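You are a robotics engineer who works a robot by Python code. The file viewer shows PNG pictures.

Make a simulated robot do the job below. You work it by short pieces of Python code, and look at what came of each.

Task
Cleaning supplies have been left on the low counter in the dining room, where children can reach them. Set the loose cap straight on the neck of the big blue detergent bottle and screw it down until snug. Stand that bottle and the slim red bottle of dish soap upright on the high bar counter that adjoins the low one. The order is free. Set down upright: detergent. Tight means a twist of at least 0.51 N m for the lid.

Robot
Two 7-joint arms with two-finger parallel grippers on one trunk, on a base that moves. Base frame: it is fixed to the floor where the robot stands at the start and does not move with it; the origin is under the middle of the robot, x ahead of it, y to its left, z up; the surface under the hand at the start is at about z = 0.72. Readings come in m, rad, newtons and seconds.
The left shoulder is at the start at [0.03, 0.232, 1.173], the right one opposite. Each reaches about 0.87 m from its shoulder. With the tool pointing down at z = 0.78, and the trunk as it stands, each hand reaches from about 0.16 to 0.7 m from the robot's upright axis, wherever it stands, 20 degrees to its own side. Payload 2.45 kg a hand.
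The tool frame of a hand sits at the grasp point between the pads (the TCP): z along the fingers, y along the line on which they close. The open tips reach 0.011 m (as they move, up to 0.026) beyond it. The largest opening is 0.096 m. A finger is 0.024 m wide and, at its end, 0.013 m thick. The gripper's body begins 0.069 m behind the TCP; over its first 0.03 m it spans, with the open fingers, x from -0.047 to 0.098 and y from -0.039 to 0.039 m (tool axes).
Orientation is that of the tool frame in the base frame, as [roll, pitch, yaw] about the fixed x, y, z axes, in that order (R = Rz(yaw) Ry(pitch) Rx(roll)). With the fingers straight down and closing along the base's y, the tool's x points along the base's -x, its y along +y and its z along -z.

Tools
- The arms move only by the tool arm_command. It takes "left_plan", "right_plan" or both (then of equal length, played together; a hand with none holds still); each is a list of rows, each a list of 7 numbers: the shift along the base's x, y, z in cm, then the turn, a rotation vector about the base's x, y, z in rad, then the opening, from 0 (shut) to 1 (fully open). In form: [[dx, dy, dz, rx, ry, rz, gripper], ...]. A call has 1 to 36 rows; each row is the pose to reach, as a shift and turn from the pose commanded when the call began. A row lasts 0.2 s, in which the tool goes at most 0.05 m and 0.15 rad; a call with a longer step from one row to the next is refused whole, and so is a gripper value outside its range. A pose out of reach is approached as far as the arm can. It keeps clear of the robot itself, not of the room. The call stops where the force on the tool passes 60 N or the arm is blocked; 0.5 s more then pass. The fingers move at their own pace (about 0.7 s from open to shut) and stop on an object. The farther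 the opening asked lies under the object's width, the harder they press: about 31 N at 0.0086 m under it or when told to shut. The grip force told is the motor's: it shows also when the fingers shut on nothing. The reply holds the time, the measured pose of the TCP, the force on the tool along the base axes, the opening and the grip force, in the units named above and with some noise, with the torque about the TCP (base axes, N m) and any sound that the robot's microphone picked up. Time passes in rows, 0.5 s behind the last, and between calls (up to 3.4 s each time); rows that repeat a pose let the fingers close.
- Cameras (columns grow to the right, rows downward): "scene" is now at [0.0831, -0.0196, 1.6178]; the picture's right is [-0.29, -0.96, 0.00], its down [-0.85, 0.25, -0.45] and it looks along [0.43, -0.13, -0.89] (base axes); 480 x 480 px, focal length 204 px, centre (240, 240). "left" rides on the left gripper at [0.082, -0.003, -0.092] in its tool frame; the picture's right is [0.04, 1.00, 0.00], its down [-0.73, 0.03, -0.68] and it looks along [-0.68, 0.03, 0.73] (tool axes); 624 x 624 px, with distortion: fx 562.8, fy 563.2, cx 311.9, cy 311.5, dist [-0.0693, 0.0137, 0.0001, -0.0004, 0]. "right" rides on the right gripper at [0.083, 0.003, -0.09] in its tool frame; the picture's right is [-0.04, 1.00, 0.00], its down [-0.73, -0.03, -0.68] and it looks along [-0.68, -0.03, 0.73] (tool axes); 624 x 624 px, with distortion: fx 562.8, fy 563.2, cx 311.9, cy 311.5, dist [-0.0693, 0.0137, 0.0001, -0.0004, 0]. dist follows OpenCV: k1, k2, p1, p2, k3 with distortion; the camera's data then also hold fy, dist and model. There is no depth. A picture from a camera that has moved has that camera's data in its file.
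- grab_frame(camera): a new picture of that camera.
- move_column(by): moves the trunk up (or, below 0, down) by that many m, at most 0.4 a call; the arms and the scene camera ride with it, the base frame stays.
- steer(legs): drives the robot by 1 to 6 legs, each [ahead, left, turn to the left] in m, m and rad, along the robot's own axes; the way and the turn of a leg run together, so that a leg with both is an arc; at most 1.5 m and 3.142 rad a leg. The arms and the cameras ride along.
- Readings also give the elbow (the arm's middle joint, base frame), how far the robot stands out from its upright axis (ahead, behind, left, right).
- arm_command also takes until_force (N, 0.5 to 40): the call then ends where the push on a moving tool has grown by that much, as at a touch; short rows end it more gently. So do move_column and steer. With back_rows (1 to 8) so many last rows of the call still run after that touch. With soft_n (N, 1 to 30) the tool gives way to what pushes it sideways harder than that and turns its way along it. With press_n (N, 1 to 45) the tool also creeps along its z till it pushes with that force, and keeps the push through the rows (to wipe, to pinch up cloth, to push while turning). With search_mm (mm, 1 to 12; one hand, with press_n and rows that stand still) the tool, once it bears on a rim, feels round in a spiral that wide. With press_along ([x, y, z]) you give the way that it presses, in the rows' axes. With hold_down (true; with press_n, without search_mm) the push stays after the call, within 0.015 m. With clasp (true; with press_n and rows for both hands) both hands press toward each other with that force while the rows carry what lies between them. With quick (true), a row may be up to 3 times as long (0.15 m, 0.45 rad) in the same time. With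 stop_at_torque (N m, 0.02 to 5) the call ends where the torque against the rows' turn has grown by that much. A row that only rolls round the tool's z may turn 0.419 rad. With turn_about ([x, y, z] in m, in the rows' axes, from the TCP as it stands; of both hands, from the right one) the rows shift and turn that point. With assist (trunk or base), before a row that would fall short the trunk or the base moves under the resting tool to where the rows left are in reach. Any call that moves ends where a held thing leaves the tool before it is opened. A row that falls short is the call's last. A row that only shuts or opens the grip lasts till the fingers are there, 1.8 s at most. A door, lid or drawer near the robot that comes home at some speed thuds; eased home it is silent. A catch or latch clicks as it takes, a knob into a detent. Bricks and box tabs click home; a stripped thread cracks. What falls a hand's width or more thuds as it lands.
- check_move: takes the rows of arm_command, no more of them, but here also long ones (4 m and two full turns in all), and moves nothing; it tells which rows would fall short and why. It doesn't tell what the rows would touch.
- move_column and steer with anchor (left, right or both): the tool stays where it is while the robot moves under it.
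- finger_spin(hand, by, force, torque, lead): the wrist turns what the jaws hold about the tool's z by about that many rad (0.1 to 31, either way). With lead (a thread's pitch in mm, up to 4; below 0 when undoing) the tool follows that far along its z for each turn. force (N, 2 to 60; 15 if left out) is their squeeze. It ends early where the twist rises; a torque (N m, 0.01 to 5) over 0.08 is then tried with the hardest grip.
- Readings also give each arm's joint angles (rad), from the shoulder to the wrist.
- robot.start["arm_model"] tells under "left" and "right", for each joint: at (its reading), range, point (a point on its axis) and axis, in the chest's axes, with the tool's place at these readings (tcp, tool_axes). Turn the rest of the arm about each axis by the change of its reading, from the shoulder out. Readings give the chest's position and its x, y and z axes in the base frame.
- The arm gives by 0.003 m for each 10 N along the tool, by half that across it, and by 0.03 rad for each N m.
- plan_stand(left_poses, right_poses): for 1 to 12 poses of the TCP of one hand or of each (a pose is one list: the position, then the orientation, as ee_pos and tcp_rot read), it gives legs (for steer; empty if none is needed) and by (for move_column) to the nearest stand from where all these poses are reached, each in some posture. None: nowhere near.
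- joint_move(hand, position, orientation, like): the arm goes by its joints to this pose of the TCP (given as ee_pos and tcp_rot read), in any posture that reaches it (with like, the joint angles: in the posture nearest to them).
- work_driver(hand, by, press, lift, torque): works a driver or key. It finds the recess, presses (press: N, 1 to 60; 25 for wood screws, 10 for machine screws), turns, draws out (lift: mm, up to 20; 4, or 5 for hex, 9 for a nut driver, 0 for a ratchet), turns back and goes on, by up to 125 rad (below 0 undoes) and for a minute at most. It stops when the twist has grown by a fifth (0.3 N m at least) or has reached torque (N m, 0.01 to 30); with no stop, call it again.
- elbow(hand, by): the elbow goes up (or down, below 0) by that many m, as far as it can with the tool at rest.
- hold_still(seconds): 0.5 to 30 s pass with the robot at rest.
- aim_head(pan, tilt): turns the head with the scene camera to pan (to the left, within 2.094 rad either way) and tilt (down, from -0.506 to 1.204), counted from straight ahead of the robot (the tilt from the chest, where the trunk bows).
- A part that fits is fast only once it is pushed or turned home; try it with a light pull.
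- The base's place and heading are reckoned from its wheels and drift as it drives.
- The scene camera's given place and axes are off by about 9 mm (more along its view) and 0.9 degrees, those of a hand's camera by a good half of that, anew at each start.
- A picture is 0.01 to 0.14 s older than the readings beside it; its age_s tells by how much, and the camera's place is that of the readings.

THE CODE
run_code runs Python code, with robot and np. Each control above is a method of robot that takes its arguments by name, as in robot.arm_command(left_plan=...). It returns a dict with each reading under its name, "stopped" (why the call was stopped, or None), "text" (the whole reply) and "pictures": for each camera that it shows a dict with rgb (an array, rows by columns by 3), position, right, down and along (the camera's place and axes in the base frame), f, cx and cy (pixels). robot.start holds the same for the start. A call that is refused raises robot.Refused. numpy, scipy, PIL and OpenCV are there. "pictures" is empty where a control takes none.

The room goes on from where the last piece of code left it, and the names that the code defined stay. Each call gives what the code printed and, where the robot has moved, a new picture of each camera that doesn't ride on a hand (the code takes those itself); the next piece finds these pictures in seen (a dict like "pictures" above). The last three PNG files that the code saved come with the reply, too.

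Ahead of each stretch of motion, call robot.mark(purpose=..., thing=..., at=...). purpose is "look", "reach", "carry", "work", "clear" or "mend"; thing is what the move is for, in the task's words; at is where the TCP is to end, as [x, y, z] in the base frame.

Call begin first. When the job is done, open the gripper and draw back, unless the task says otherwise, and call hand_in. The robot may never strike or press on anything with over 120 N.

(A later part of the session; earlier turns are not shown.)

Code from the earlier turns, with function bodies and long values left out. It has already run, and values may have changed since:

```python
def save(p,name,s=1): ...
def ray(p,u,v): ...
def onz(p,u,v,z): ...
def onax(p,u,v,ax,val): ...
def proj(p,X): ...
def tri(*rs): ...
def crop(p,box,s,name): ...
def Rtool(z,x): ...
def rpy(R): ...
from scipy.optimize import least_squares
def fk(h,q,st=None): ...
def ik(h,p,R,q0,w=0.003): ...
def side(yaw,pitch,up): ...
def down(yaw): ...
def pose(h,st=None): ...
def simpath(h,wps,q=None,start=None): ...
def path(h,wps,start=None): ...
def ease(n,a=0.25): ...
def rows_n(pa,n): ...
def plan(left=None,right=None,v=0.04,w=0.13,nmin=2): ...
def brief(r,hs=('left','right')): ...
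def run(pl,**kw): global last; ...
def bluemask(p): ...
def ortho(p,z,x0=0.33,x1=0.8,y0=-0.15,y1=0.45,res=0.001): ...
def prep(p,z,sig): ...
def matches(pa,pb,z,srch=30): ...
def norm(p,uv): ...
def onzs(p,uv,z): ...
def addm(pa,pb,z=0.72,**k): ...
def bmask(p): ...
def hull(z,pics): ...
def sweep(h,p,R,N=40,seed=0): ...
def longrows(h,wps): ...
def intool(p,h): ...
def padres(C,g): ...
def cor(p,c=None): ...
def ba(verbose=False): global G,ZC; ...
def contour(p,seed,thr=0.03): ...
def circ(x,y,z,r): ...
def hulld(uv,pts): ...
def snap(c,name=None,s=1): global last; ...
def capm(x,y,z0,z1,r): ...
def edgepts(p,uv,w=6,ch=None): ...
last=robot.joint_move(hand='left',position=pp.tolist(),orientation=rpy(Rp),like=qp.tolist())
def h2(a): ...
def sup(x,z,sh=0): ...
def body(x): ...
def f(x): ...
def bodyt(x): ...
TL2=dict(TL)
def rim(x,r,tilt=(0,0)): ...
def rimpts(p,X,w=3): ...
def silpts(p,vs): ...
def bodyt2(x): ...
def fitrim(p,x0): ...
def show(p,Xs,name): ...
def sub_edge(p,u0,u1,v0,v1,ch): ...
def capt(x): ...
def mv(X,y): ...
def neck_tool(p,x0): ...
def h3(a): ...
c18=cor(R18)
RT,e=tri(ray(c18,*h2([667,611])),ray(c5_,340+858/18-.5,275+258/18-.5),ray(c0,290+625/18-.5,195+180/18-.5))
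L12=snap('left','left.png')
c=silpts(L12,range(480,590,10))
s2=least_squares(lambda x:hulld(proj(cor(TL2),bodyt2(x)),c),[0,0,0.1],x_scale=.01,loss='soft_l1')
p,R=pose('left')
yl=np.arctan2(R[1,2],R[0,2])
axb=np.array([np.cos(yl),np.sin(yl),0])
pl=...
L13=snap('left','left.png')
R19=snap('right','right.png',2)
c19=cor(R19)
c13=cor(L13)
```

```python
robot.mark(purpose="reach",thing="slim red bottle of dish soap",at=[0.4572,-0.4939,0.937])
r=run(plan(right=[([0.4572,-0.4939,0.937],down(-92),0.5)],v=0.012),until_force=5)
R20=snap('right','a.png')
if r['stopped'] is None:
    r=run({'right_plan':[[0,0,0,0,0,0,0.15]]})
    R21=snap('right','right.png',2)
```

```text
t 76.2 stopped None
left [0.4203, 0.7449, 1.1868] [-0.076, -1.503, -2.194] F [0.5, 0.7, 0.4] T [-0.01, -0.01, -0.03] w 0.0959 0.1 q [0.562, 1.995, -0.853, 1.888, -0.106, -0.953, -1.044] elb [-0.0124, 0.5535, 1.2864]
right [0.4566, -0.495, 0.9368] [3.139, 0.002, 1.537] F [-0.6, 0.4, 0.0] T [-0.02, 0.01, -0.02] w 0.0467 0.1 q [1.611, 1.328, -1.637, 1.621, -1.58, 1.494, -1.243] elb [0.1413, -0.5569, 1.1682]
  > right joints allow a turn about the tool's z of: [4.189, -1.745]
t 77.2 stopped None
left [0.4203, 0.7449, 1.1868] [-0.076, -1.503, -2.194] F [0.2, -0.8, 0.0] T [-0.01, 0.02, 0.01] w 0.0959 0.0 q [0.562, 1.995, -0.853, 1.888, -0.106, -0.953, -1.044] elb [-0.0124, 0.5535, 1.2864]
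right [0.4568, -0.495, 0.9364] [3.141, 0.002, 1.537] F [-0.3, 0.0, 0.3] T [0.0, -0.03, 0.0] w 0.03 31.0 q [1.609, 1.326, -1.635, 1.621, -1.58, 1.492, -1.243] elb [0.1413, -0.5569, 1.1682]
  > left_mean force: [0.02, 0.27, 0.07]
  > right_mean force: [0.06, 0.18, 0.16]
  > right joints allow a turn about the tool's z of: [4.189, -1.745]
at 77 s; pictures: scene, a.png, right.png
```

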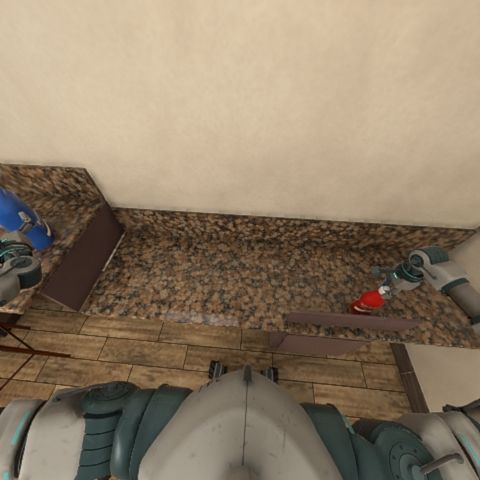

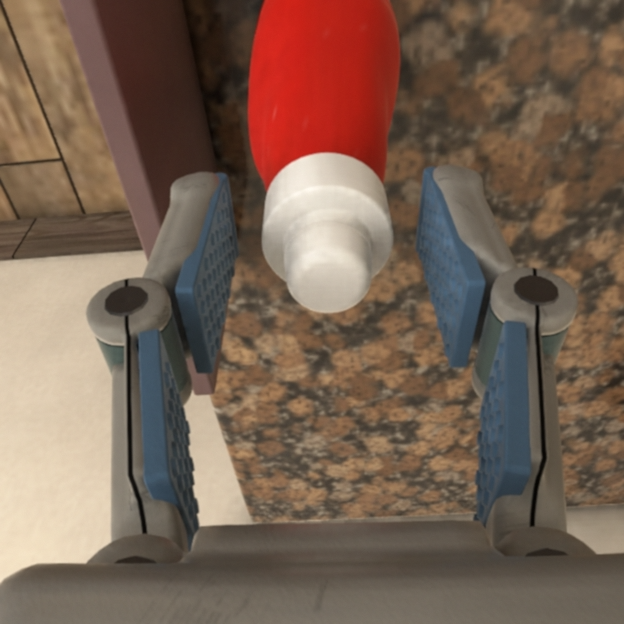

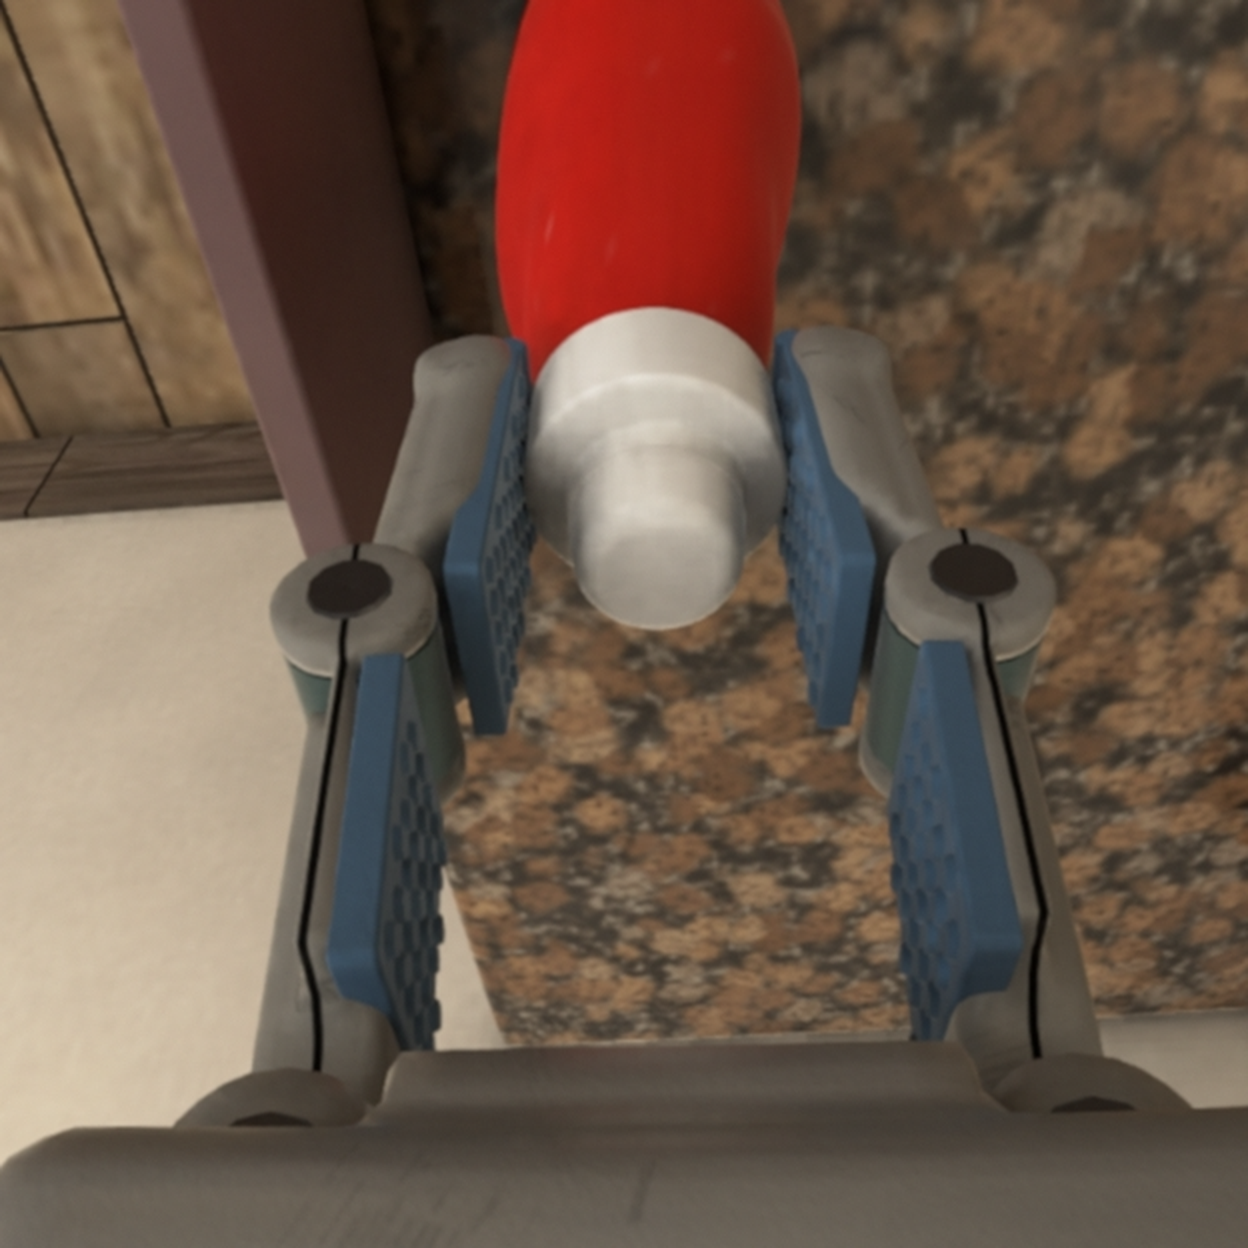

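```python
H=np.array([0.49,-0.07,0]);axh=np.array([np.cos(np.radians(-55)),np.sin(np.radians(-55)),0])
LW=[([0.52,0.46,1.14],side(8,0,True)),(H-0.14*axh+[0,0,0.97],side(-55,3,True),0.9)]
RW=[([0.463,-0.488,0.985],down(-91)),([0.49,-0.32,1.04],down(-72)),(H+[0,0,1.04],down(-45))]
pl=plan(left=LW,right=RW,v=0.045)
print(len(pl['left_plan']),robot.check_move(**pl)['text'])
if robot.check_move(**pl)['text'].startswith('every'):
    robot.mark(purpose="carry",thing="slim red bottle of dish soap",at=[0.49,-0.07,1.04])
    r=run(pl)
    L14=snap('left','left.png',2);R22=snap('right','right.png');S12=snap('scene');crop(S12,(220,210,330,320),8,'a.png')
```

```text
23 every row is in reach
t 82.6 stopped None
left [0.4092, 0.0471, 0.9718] [3.064, -1.522, -0.879] F [-0.1, -0.1, 0.3] T [0.0, -0.02, -0.01] w 0.0856 0.0 q [0.569, 0.974, -1.098, 2.327, -0.372, -0.253, -1.888] elb [0.148, 0.5035, 0.9937]
right [0.4901, -0.0711, 1.0407] [-3.141, -0.001, 2.35] F [-0.1, 0.4, -4.1] T [0.0, -0.03, -0.01] w 0.03 30.7 q [1.737, 0.456, -1.504, 1.665, -1.454, 1.676, -1.133] elb [0.3493, -0.3557, 1.2096]
  > left joints allow a turn about the tool's z of: [2.269, -6.283]
  > right joints allow a turn about the tool's z of: [4.189, -1.745]
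at 83 s; pictures: scene, left.png, right.png, a.png
```

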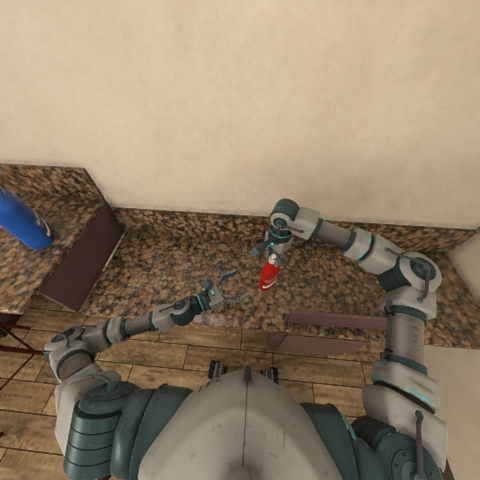

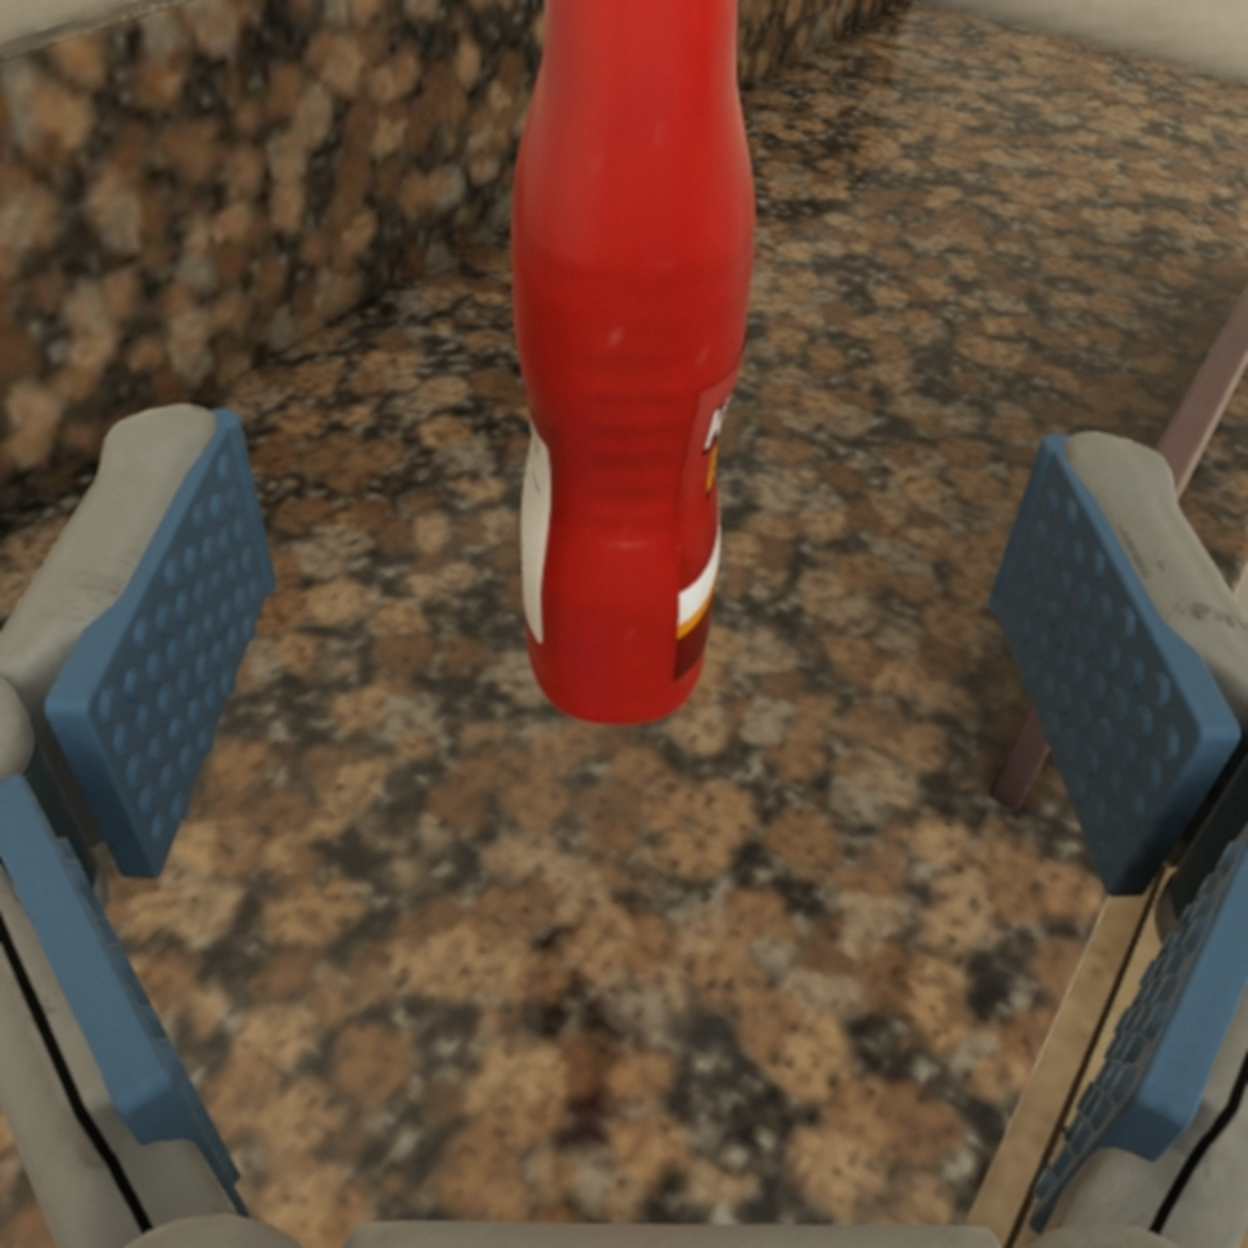

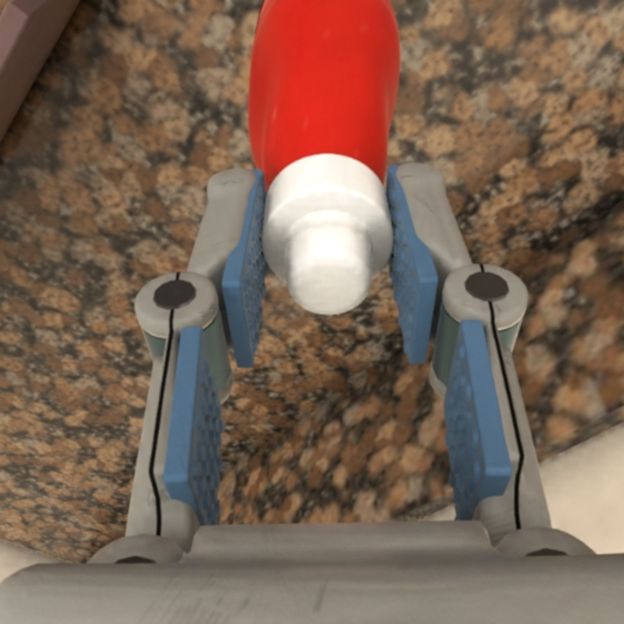

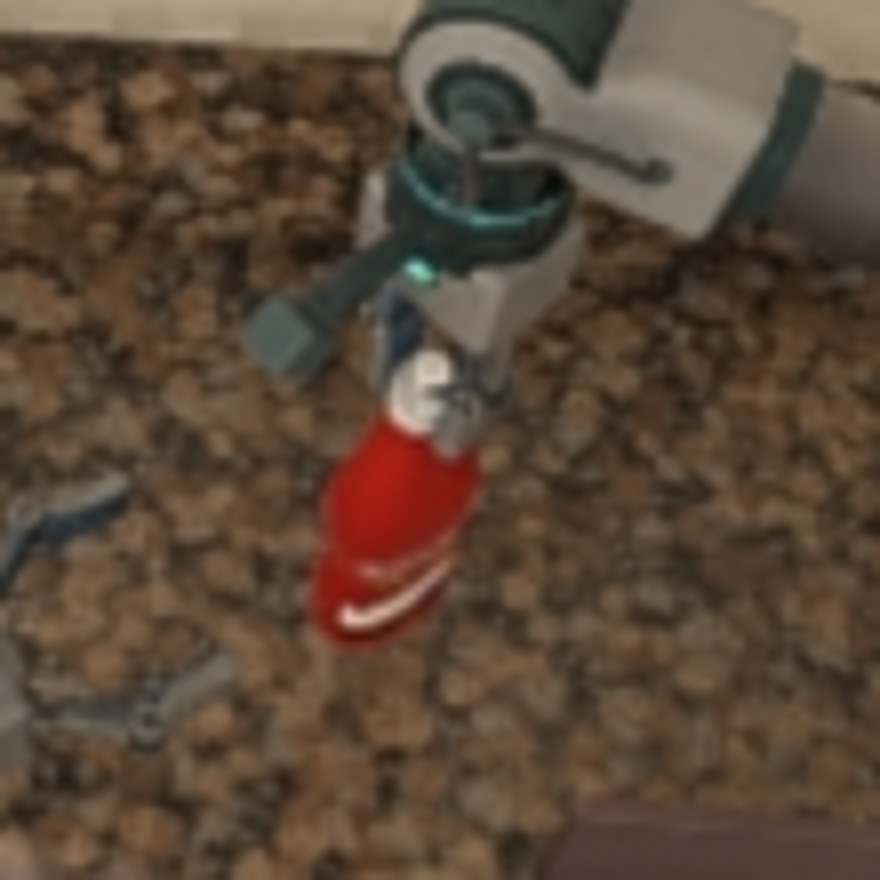

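```python
c14=cor(L14);pr=pose('right')[0];ctr=pr-0.0008*axh;lath=np.array([-axh[1],axh[0],0])
a=L14['rgb'].astype(float);red=(a[...,0]>2.6*a[...,1])&(a[...,0]>60)
def onpl(p,u,v,c,n):
    o,d=ray(p,u,v);return o+d*((c-o)@n)/(d@n)
zb=pr[2]-(0.9364-ZC);print('bottom',zb)
for v in range(5,215,15):
    us=np.where(red[v,240:400])[0]+240;A=onpl(c14,us.min()-.5,v,ctr,axh);Bq=onpl(c14,us.max()+.5,v,ctr,axh)
    print(v,'h %.3f w %.4f lat %.4f'%((A[2]+Bq[2])/2-zb,np.linalg.norm(A-Bq),((A+Bq)/2-ctr)@lath))
print((onz(c14,308,361.5,zb+.002)-ctr)@np.c_[axh,lath])
```

```text
bottom 0.8238527278501789
5 h 0.163 w 0.0315 lat 0.0003
20 h 0.157 w 0.0321 lat 0.0004
35 h 0.151 w 0.0322 lat 0.0003
50 h 0.146 w 0.0340 lat 0.0002
65 h 0.140 w 0.0366 lat 0.0001
80 h 0.134 w 0.0393 lat 0.0000
95 h 0.127 w 0.0467 lat 0.0018
110 h 0.120 w 0.0493 lat 0.0007
125 h 0.114 w 0.0503 lat 0.0008
140 h 0.106 w 0.0508 lat 0.0003
155 h 0.099 w 0.0505 lat 0.0002
170 h 0.091 w 0.0511 lat -0.0003
185 h 0.083 w 0.0489 lat -0.0004
200 h 0.075 w 0.0447 lat -0.0001
[-0.0401 -0.0005]
at 83 s; pictures: none, as the robot has not moved
```

```python
G_=np.array([ctr[0],ctr[1],zb+0.108])
robot.mark(purpose="reach",thing="slim red bottle of dish soap",at=G_.tolist())
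r=run(plan(left=[(G_-0.06*axh+[0,0,0.004],side(-55,0,True),0.85),(G_,side(-55,0,True),0.75)],v=0.025))
L15=snap('left','left.png')
print((pose('left')[0]-G_)@np.c_[axh,lath,[0,0,1]])
```

```text
t 84.8 stopped None
left [0.4912, -0.0734, 0.9309] [-0.285, -1.567, 2.46] F [0.3, -0.2, 0.1] T [-0.05, -0.02, -0.02] w 0.0736 0.1 q [0.688, 0.527, -1.183, 1.892, -0.445, -0.218, -1.923] elb [0.226, 0.3783, 0.9272]
right [0.4895, -0.0719, 1.04] [3.14, -0.001, 2.35] F [0.8, -0.4, -6.4] T [-0.01, 0.01, -0.03] w 0.03 30.8 q [1.737, 0.459, -1.504, 1.67, -1.454, 1.676, -1.129] elb [0.3482, -0.3567, 1.2135]
  > left joints allow a turn about the tool's z of: [2.443, -5.585]
[ 0.0033 -0.0004 -0.001 ]
at 85 s; pictures: scene, left.png
```

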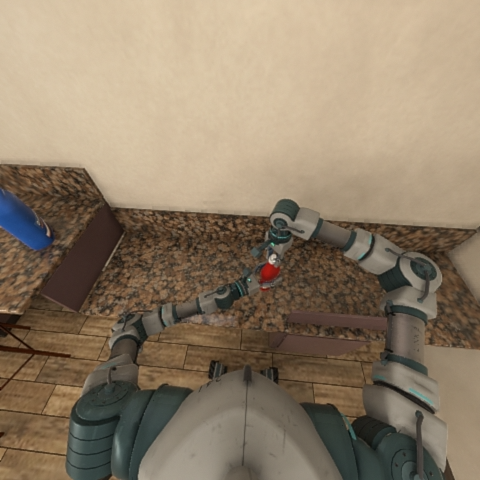

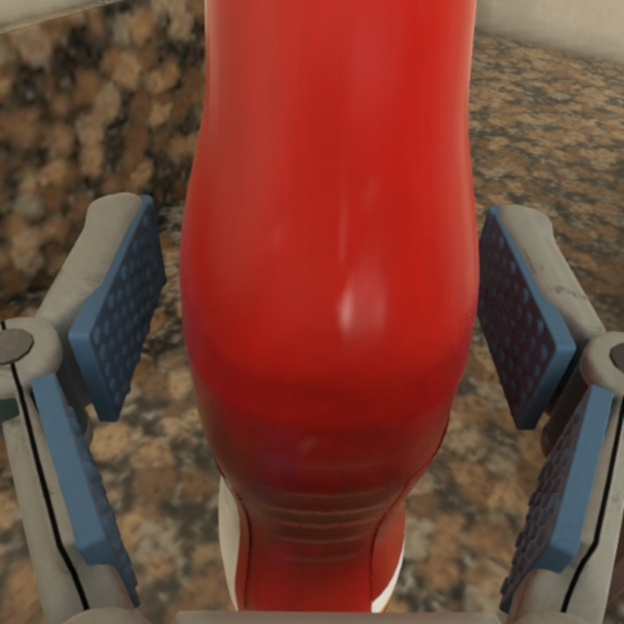

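```python
d=-0.0011*lath
r=run({'left_plan':[[d[0]*100,d[1]*100,0,0,0,0,0.62],[d[0]*100,d[1]*100,0,0,0,0,0.43]]})
L16=snap('left','left.png');R23=snap('right','right.png')
```

```text
t 85.7 stopped None
left [0.4897, -0.0739, 0.93] [1.341, -1.568, 0.835] F [0.4, 0.8, 0.4] T [-0.11, 0.04, 0.0] w 0.0482 24.4 q [0.689, 0.527, -1.185, 1.895, -0.442, -0.225, -1.923] elb [0.2258, 0.3793, 0.9308]
right [0.4892, -0.0721, 1.0401] [-3.139, -0.003, 2.35] F [-1.3, -1.4, -3.7] T [-0.05, 0.17, 0.02] w 0.03 31.0 q [1.737, 0.457, -1.504, 1.667, -1.452, 1.679, -1.131] elb [0.3482, -0.3567, 1.2135]
  > left joints allow a turn about the tool's z of: [2.443, -5.585]
at 86 s; pictures: scene, left.png, right.png
```

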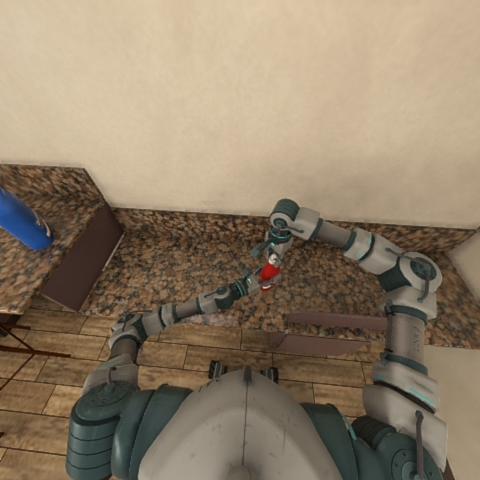

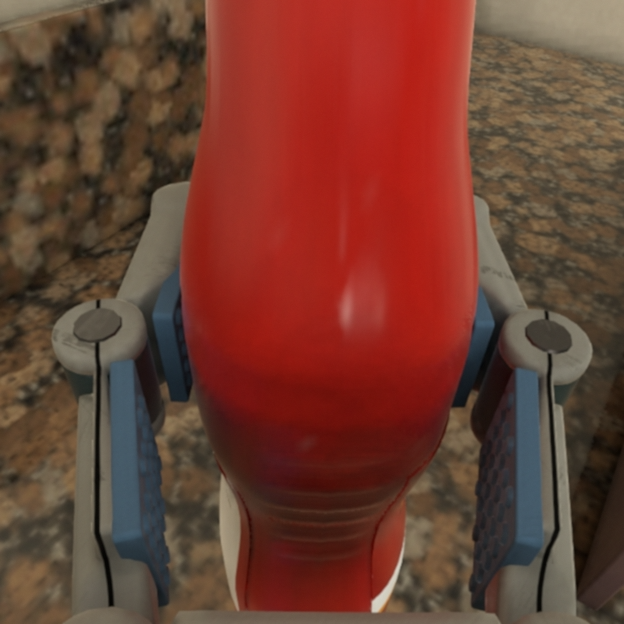

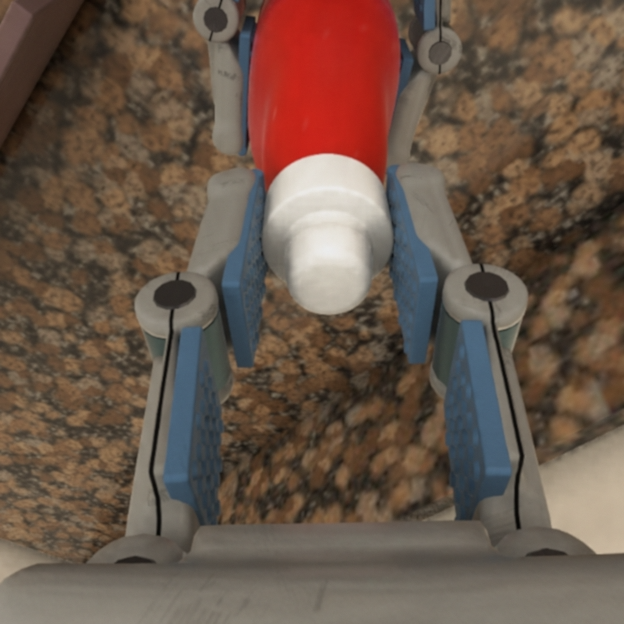

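```python
robot.mark(purpose="clear",thing="slim red bottle of dish soap",at=[0.49,-0.25,1.12])
r=run({'right_plan':[[0,0,0,0,0,0,0.7]]})
pr=pose('right')[0]
r=run(plan(right=[(pr+0.012*axh+[0,0,0.045],down(-45),0.8),([0.49,-0.25,1.12],down(-45),0.9)]))
L17=snap('left','left.png')
LW=[([0.535,0.16,1.03],side(-22,0,True)),([0.51,0.52,1.135],side(26,0,True)),([0.39,0.785,1.135],side(56,0,True)),([0.355,0.88,1.10],side(63,0,True))]
pl=plan(left=LW,v=0.045)
print(len(pl['left_plan']),robot.check_move(**pl)['text'])
simpath('left',LW)
```

```text
t 87.2 stopped None
left [0.4897, -0.0734, 0.9308] [1.084, -1.568, 1.093] F [-0.1, 0.4, 0.0] T [-0.04, -0.02, 0.03] w 0.0482 24.9 q [0.686, 0.527, -1.185, 1.895, -0.443, -0.223, -1.923] elb [0.2235, 0.3782, 0.9279]
right [0.4894, -0.0703, 1.0406] [3.14, 0.001, 2.351] F [0.6, 0.5, -0.1] T [-0.03, 0.0, -0.02] w 0.0672 0.2 q [1.738, 0.456, -1.504, 1.672, -1.457, 1.676, -1.127] elb [0.3493, -0.3549, 1.2115]
  > left_mean force: [0.34, 0.23, -0.01]
  > right_mean force: [-0.03, -0.1, -0.62]
  > right joints allow a turn about the tool's z of: [4.189, -1.745]
t 90.1 stopped None
left [0.4902, -0.0733, 0.9293] [1.451, -1.569, 0.726] F [0.5, 1.1, -0.7] T [0.01, -0.06, -0.03] w 0.0482 24.0 q [0.686, 0.527, -1.185, 1.894, -0.443, -0.222, -1.923] elb [0.2235, 0.3817, 0.9289]
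right [0.4908, -0.2516, 1.119] [3.136, -0.005, 2.358] F [0.1, -0.2, 0.1] T [0.02, 0.01, 0.0] w 0.0846 0.1 q [1.887, 0.845, -1.482, 1.7, -1.349, 1.826, -1.466] elb [0.273, -0.4672, 1.2438]
  > right joints allow a turn about the tool's z of: [4.538, -1.571]
31 every row is in reach
[0.535 0.16  1.03 ] q [ 0.61  0.96 -0.88  2.24 -0.35 -0.67 -1.81] err 0.0000 elbow [0.16 0.5  1.  ] wrist [0.34 0.24 1.03]
[0.51  0.52  1.135] q [ 0.52  1.65 -0.64  2.19 -0.14 -1.04 -1.36] err 0.0000 elbow [0.05 0.57 1.19] wrist [0.32 0.43 1.14]
[0.39  0.785 1.135] q [ 0.55  1.96 -0.97  1.81 -0.1  -0.97 -0.98] err 0.0000 elbow [-0.01  0.56  1.27] wrist [0.27 0.61 1.14]
[0.355 0.88  1.1  ] q [ 0.53  1.86 -1.05  1.5  -0.16 -0.86 -0.88] err 0.0000 elbow [0.01 0.57 1.24] wrist [0.26 0.7  1.1 ]
at 90 s; pictures: scene, left.png
```

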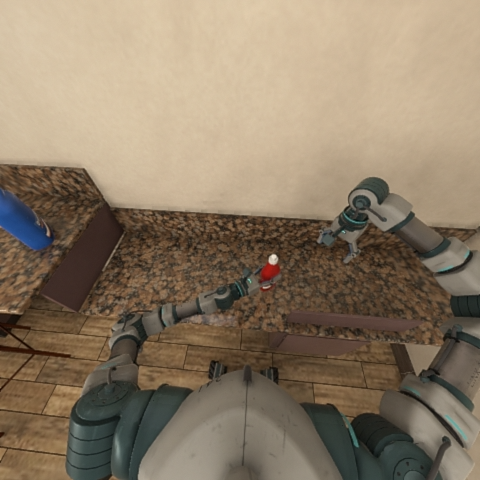

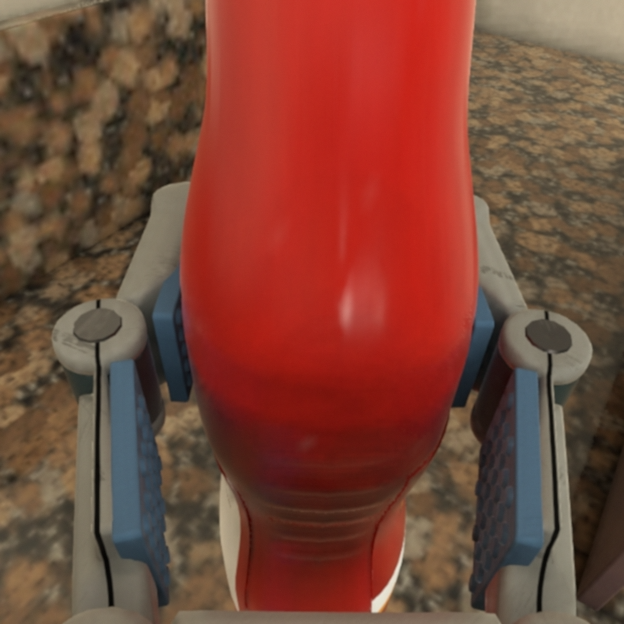

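```python
robot.mark(purpose="look",thing="high bar counter",at=list(last['left_ee_pos']))
last=robot.aim_head(pan=0.8,tilt=0.75)
S13=snap('scene')
pl=plan(left=LW,v=0.045)
robot.mark(purpose="carry",thing="slim red bottle of dish soap",at=[0.355,0.88,1.077])
r=run(pl)
L18=snap('left','left.png');S14=snap('scene');crop(S14,(130,120,300,290),6,'a.png')
p,R=pose('left');print(R[2])
```

```text
t 98.8 stopped None
left [0.354, 0.8797, 1.1014] [-2.669, -1.566, 0.63] F [-0.4, 0.3, -5.0] T [-0.01, -0.01, -0.02] w 0.0482 24.5 q [0.531, 1.894, -1.051, 1.539, -0.14, -0.878, -0.881] elb [0.0049, 0.5674, 1.2536]
right [0.4898, -0.2484, 1.12] [3.138, -0.004, 2.358] F [0.1, -0.1, -0.3] T [0.04, 0.03, 0.01] w 0.0846 0.1 q [1.885, 0.846, -1.482, 1.693, -1.353, 1.826, -1.475] elb [0.2699, -0.4701, 1.2388]
  > left joints allow a turn about the tool's z of: [3.491, -4.363]
[ 1.     -0.0022 -0.0043]
at 99 s; pictures: scene, left.png, a.png
```

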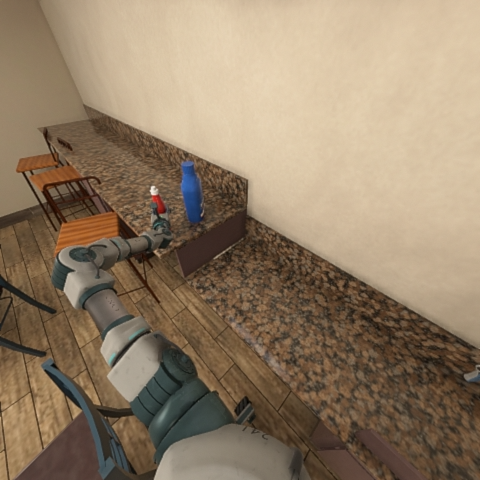

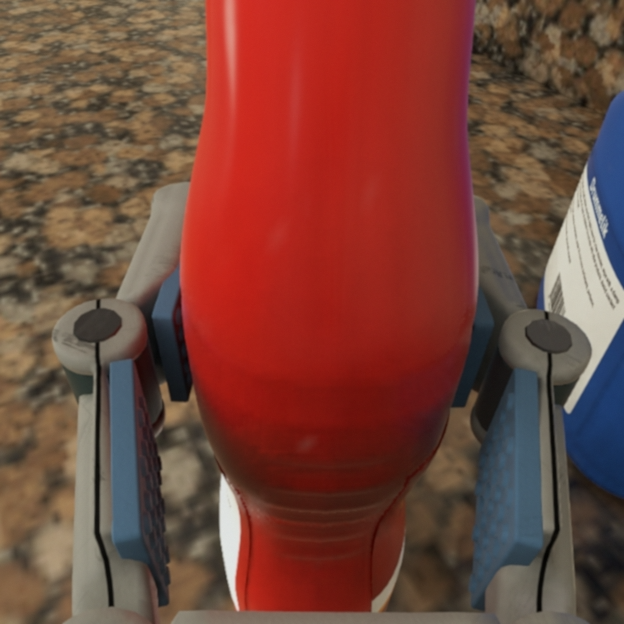

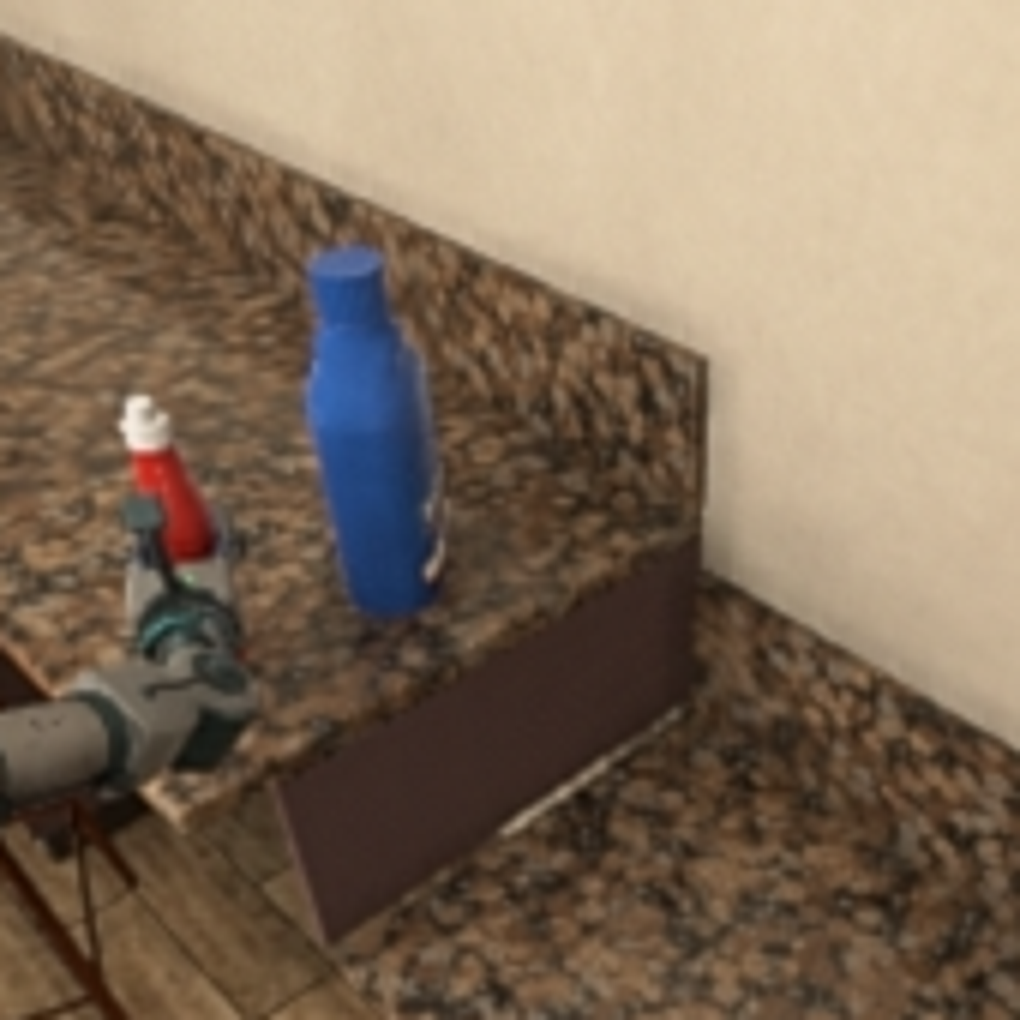

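```python
zs=[0.4,0.9,1.4,1.8]+[2.0+0.2*i for i in range(9)]
r=run({'left_plan':[[0,0,-z,0,0,0,0.43] for z in zs]},until_force=6)
L19=snap('left','left.png')
```

```text
t 101.3 stopped stopped in row 10 (left hand): the force on the tool changed by as much as was asked; the commanded pose now lies on the row's line, as far along as the tool got
left [0.3551, 0.879, 1.0786] [-0.818, -1.564, -1.219] F [0.8, 0.1, -1.9] T [0.07, 0.0, -0.01] w 0.0482 24.0 q [0.522, 1.852, -1.082, 1.518, -0.192, -0.906, -0.831] elb [0.0119, 0.5697, 1.2402]
right [0.4898, -0.2485, 1.1199] [3.138, -0.004, 2.358] F [-0.1, -0.3, -0.3] T [0.02, 0.0, 0.0] w 0.0846 0.1 q [1.885, 0.845, -1.482, 1.693, -1.353, 1.826, -1.473] elb [0.269, -0.4694, 1.2405]
  > left joints allow a turn about the tool's z of: [3.491, -4.189]
  > stopped in row 10 (left hand): the force on the tool changed by as much as was asked; the commanded pose now lies on the row's line, as far along as the tool got
at 101 s; pictures: scene, left.png
```

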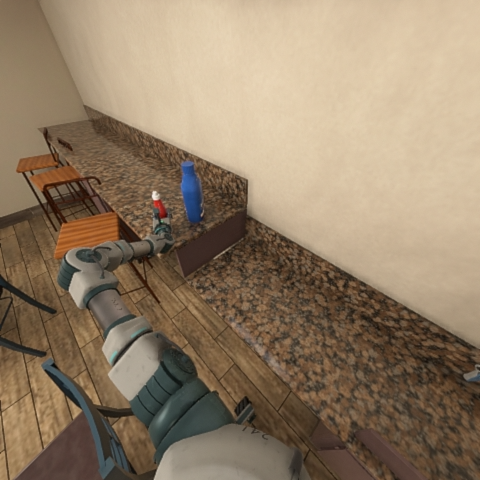

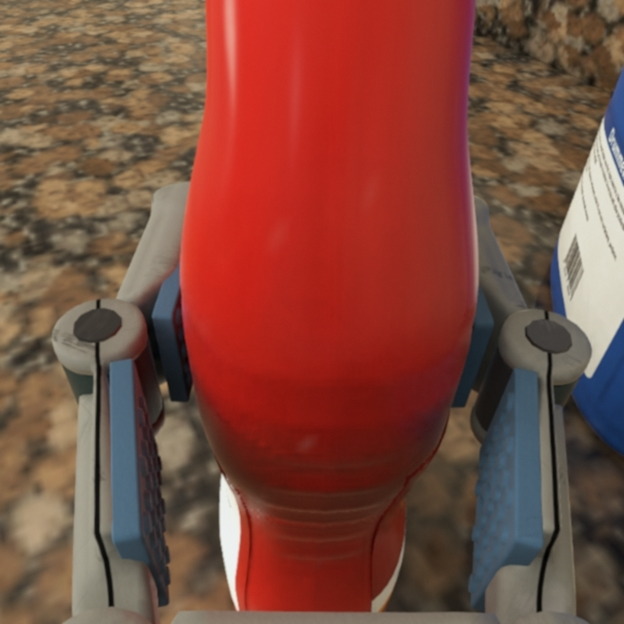

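```python
p,R=pose('left');axr=R[:,2]*[1,1,0]
robot.mark(purpose="clear",thing="slim red bottle of dish soap",at=[0.30,0.71,1.16])
r=run({'left_plan':[[0,0,-0.05,0,0,0,0.55],[0,0,-0.05,0,0,0,0.88]]})
pl=plan(left=[(p-0.085*axr+[0,0,0.015],side(63,0,True)),([0.30,0.71,1.16],side(56,0,True))],v=0.03)
t=robot.check_move(**pl)['text'];print(t)
if t.startswith('every') and r['left_width']>0.075:
    r=run(pl)
L20=snap('left','left.png',2);S15=snap('scene');crop(S15,(120,130,280,290),7,'a.png')
```

```text
t 102.7 stopped None
left [0.3543, 0.8781, 1.0764] [-2.103, -1.562, 0.07] F [0.2, 0.3, -0.4] T [-0.04, -0.02, -0.02] w 0.0837 0.1 q [0.518, 1.85, -1.08, 1.515, -0.185, -0.899, -0.84] elb [0.0102, 0.5693, 1.2387]
right [0.4896, -0.2488, 1.12] [3.138, -0.004, 2.358] F [-1.1, 0.0, 0.8] T [0.0, 0.01, -0.01] w 0.0846 0.0 q [1.885, 0.845, -1.482, 1.693, -1.353, 1.826, -1.473] elb [0.269, -0.4694, 1.2405]
  > left joints allow a turn about the tool's z of: [3.491, -4.189]
every row is in reach
t 104.9 stopped None
left [0.2988, 0.713, 1.1602] [1.699, -1.564, 2.411] F [-0.6, -0.1, -0.3] T [0.01, 0.02, 0.0] w 0.0837 0.0 q [0.595, 2.307, -1.147, 2.238, -0.138, -1.101, -0.763] elb [-0.0698, 0.5048, 1.3566]
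right [0.4897, -0.2488, 1.1199] [3.138, -0.004, 2.358] F [-1.1, -0.9, -0.4] T [0.02, 0.0, 0.0] w 0.0846 0.0 q [1.885, 0.841, -1.482, 1.689, -1.353, 1.826, -1.473] elb [0.2718, -0.4694, 1.2408]
  > left joints allow a turn about the tool's z of: [2.793, -5.585]
at 105 s; pictures: scene, left.png, a.png
```

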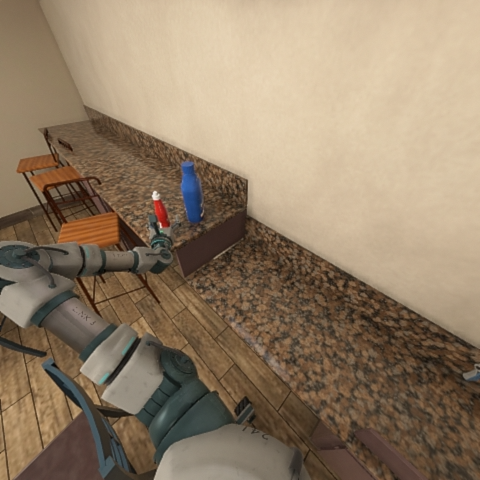

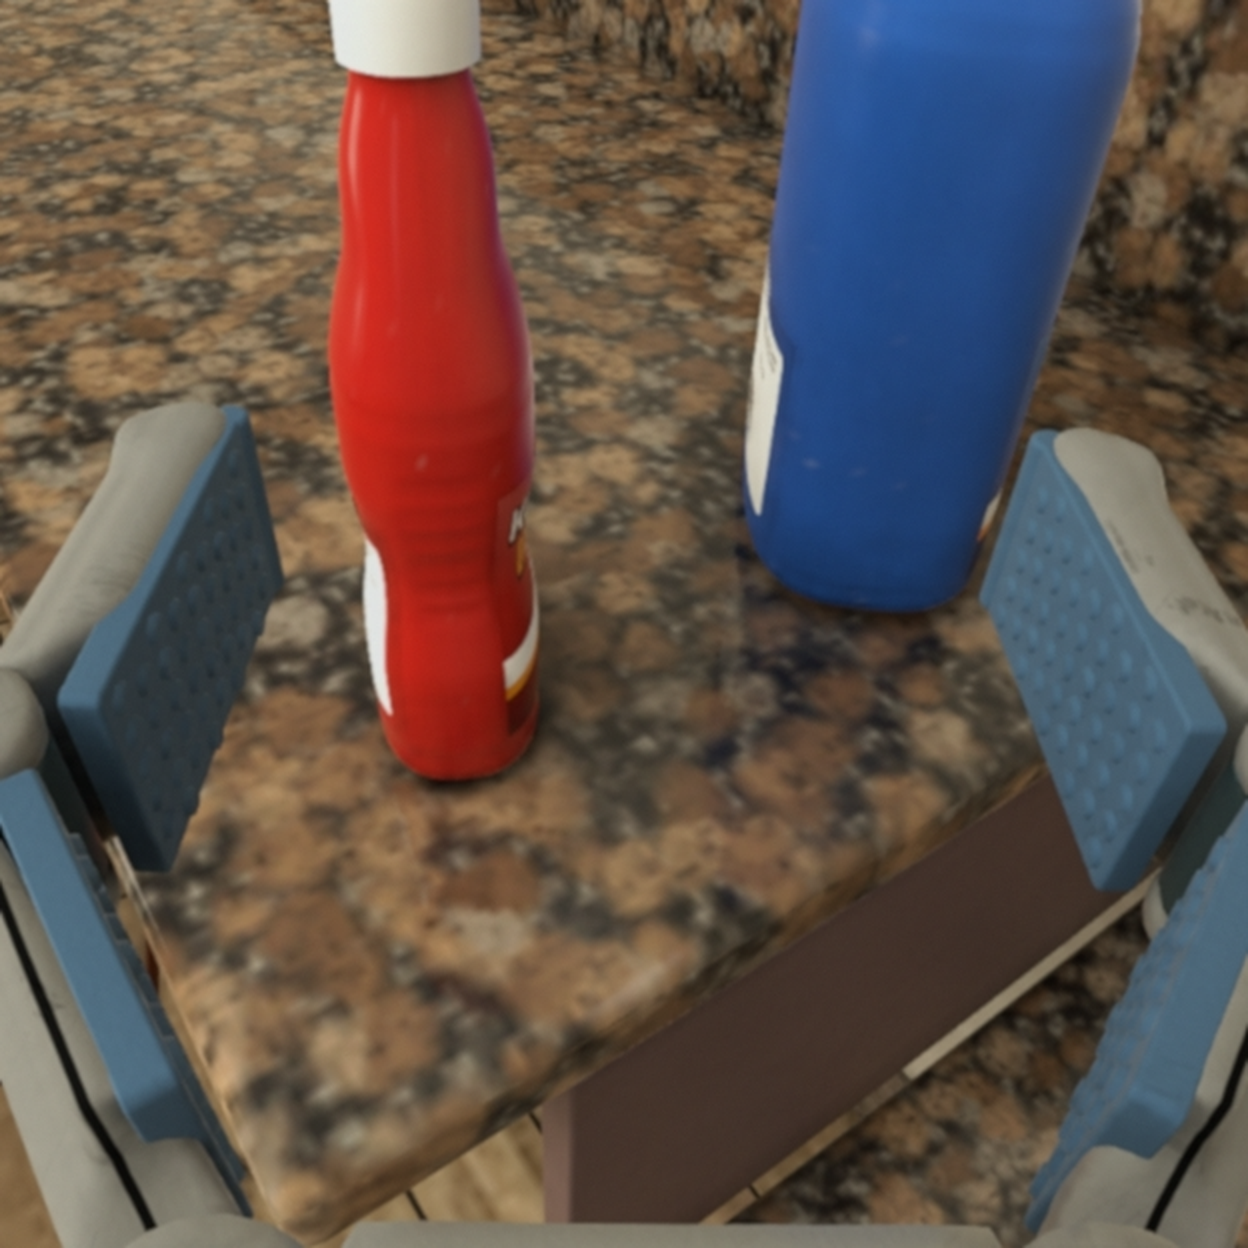

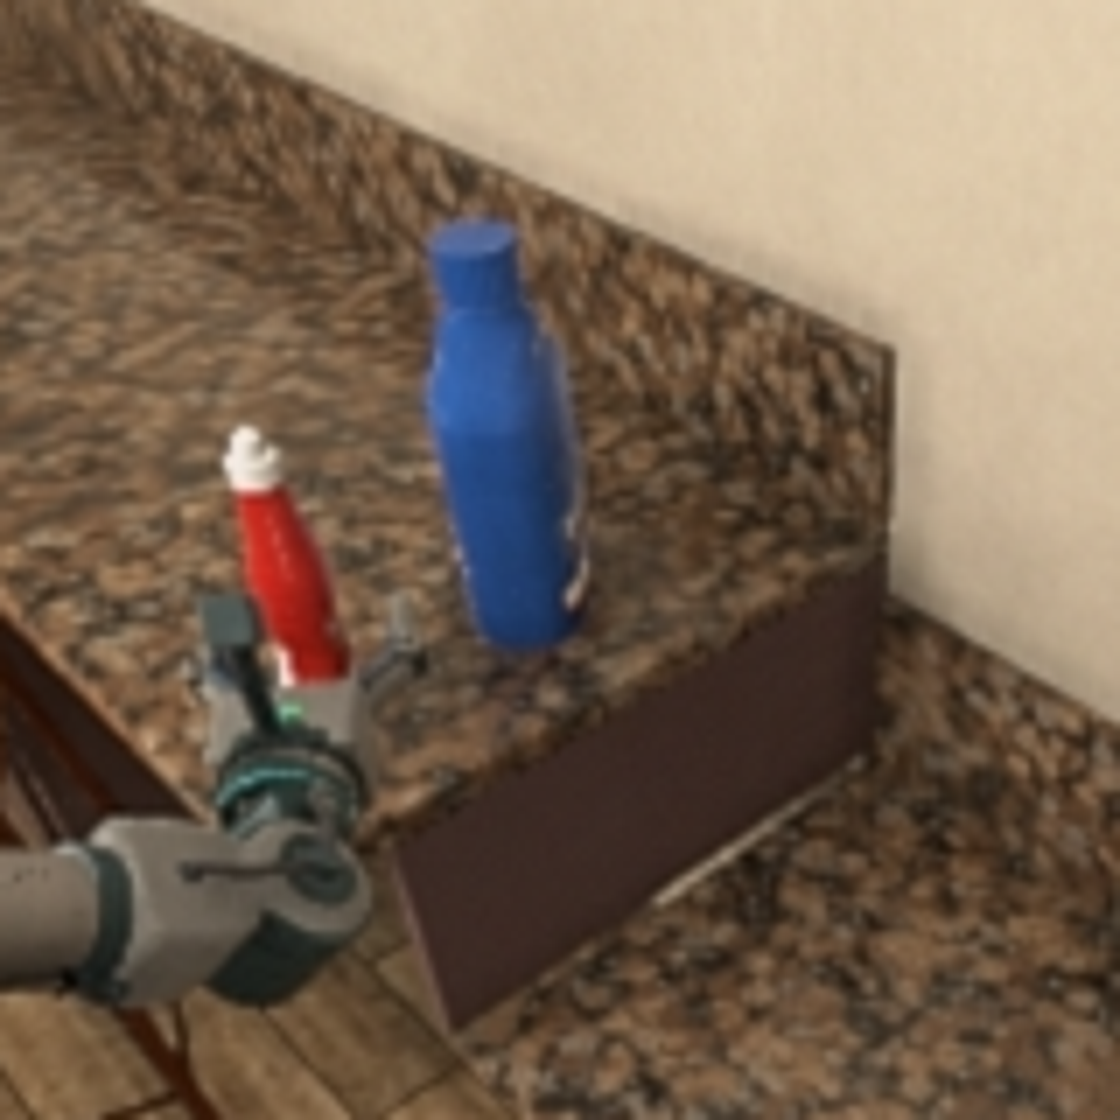

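Request:
hand_in()

```text
Handed in.
```

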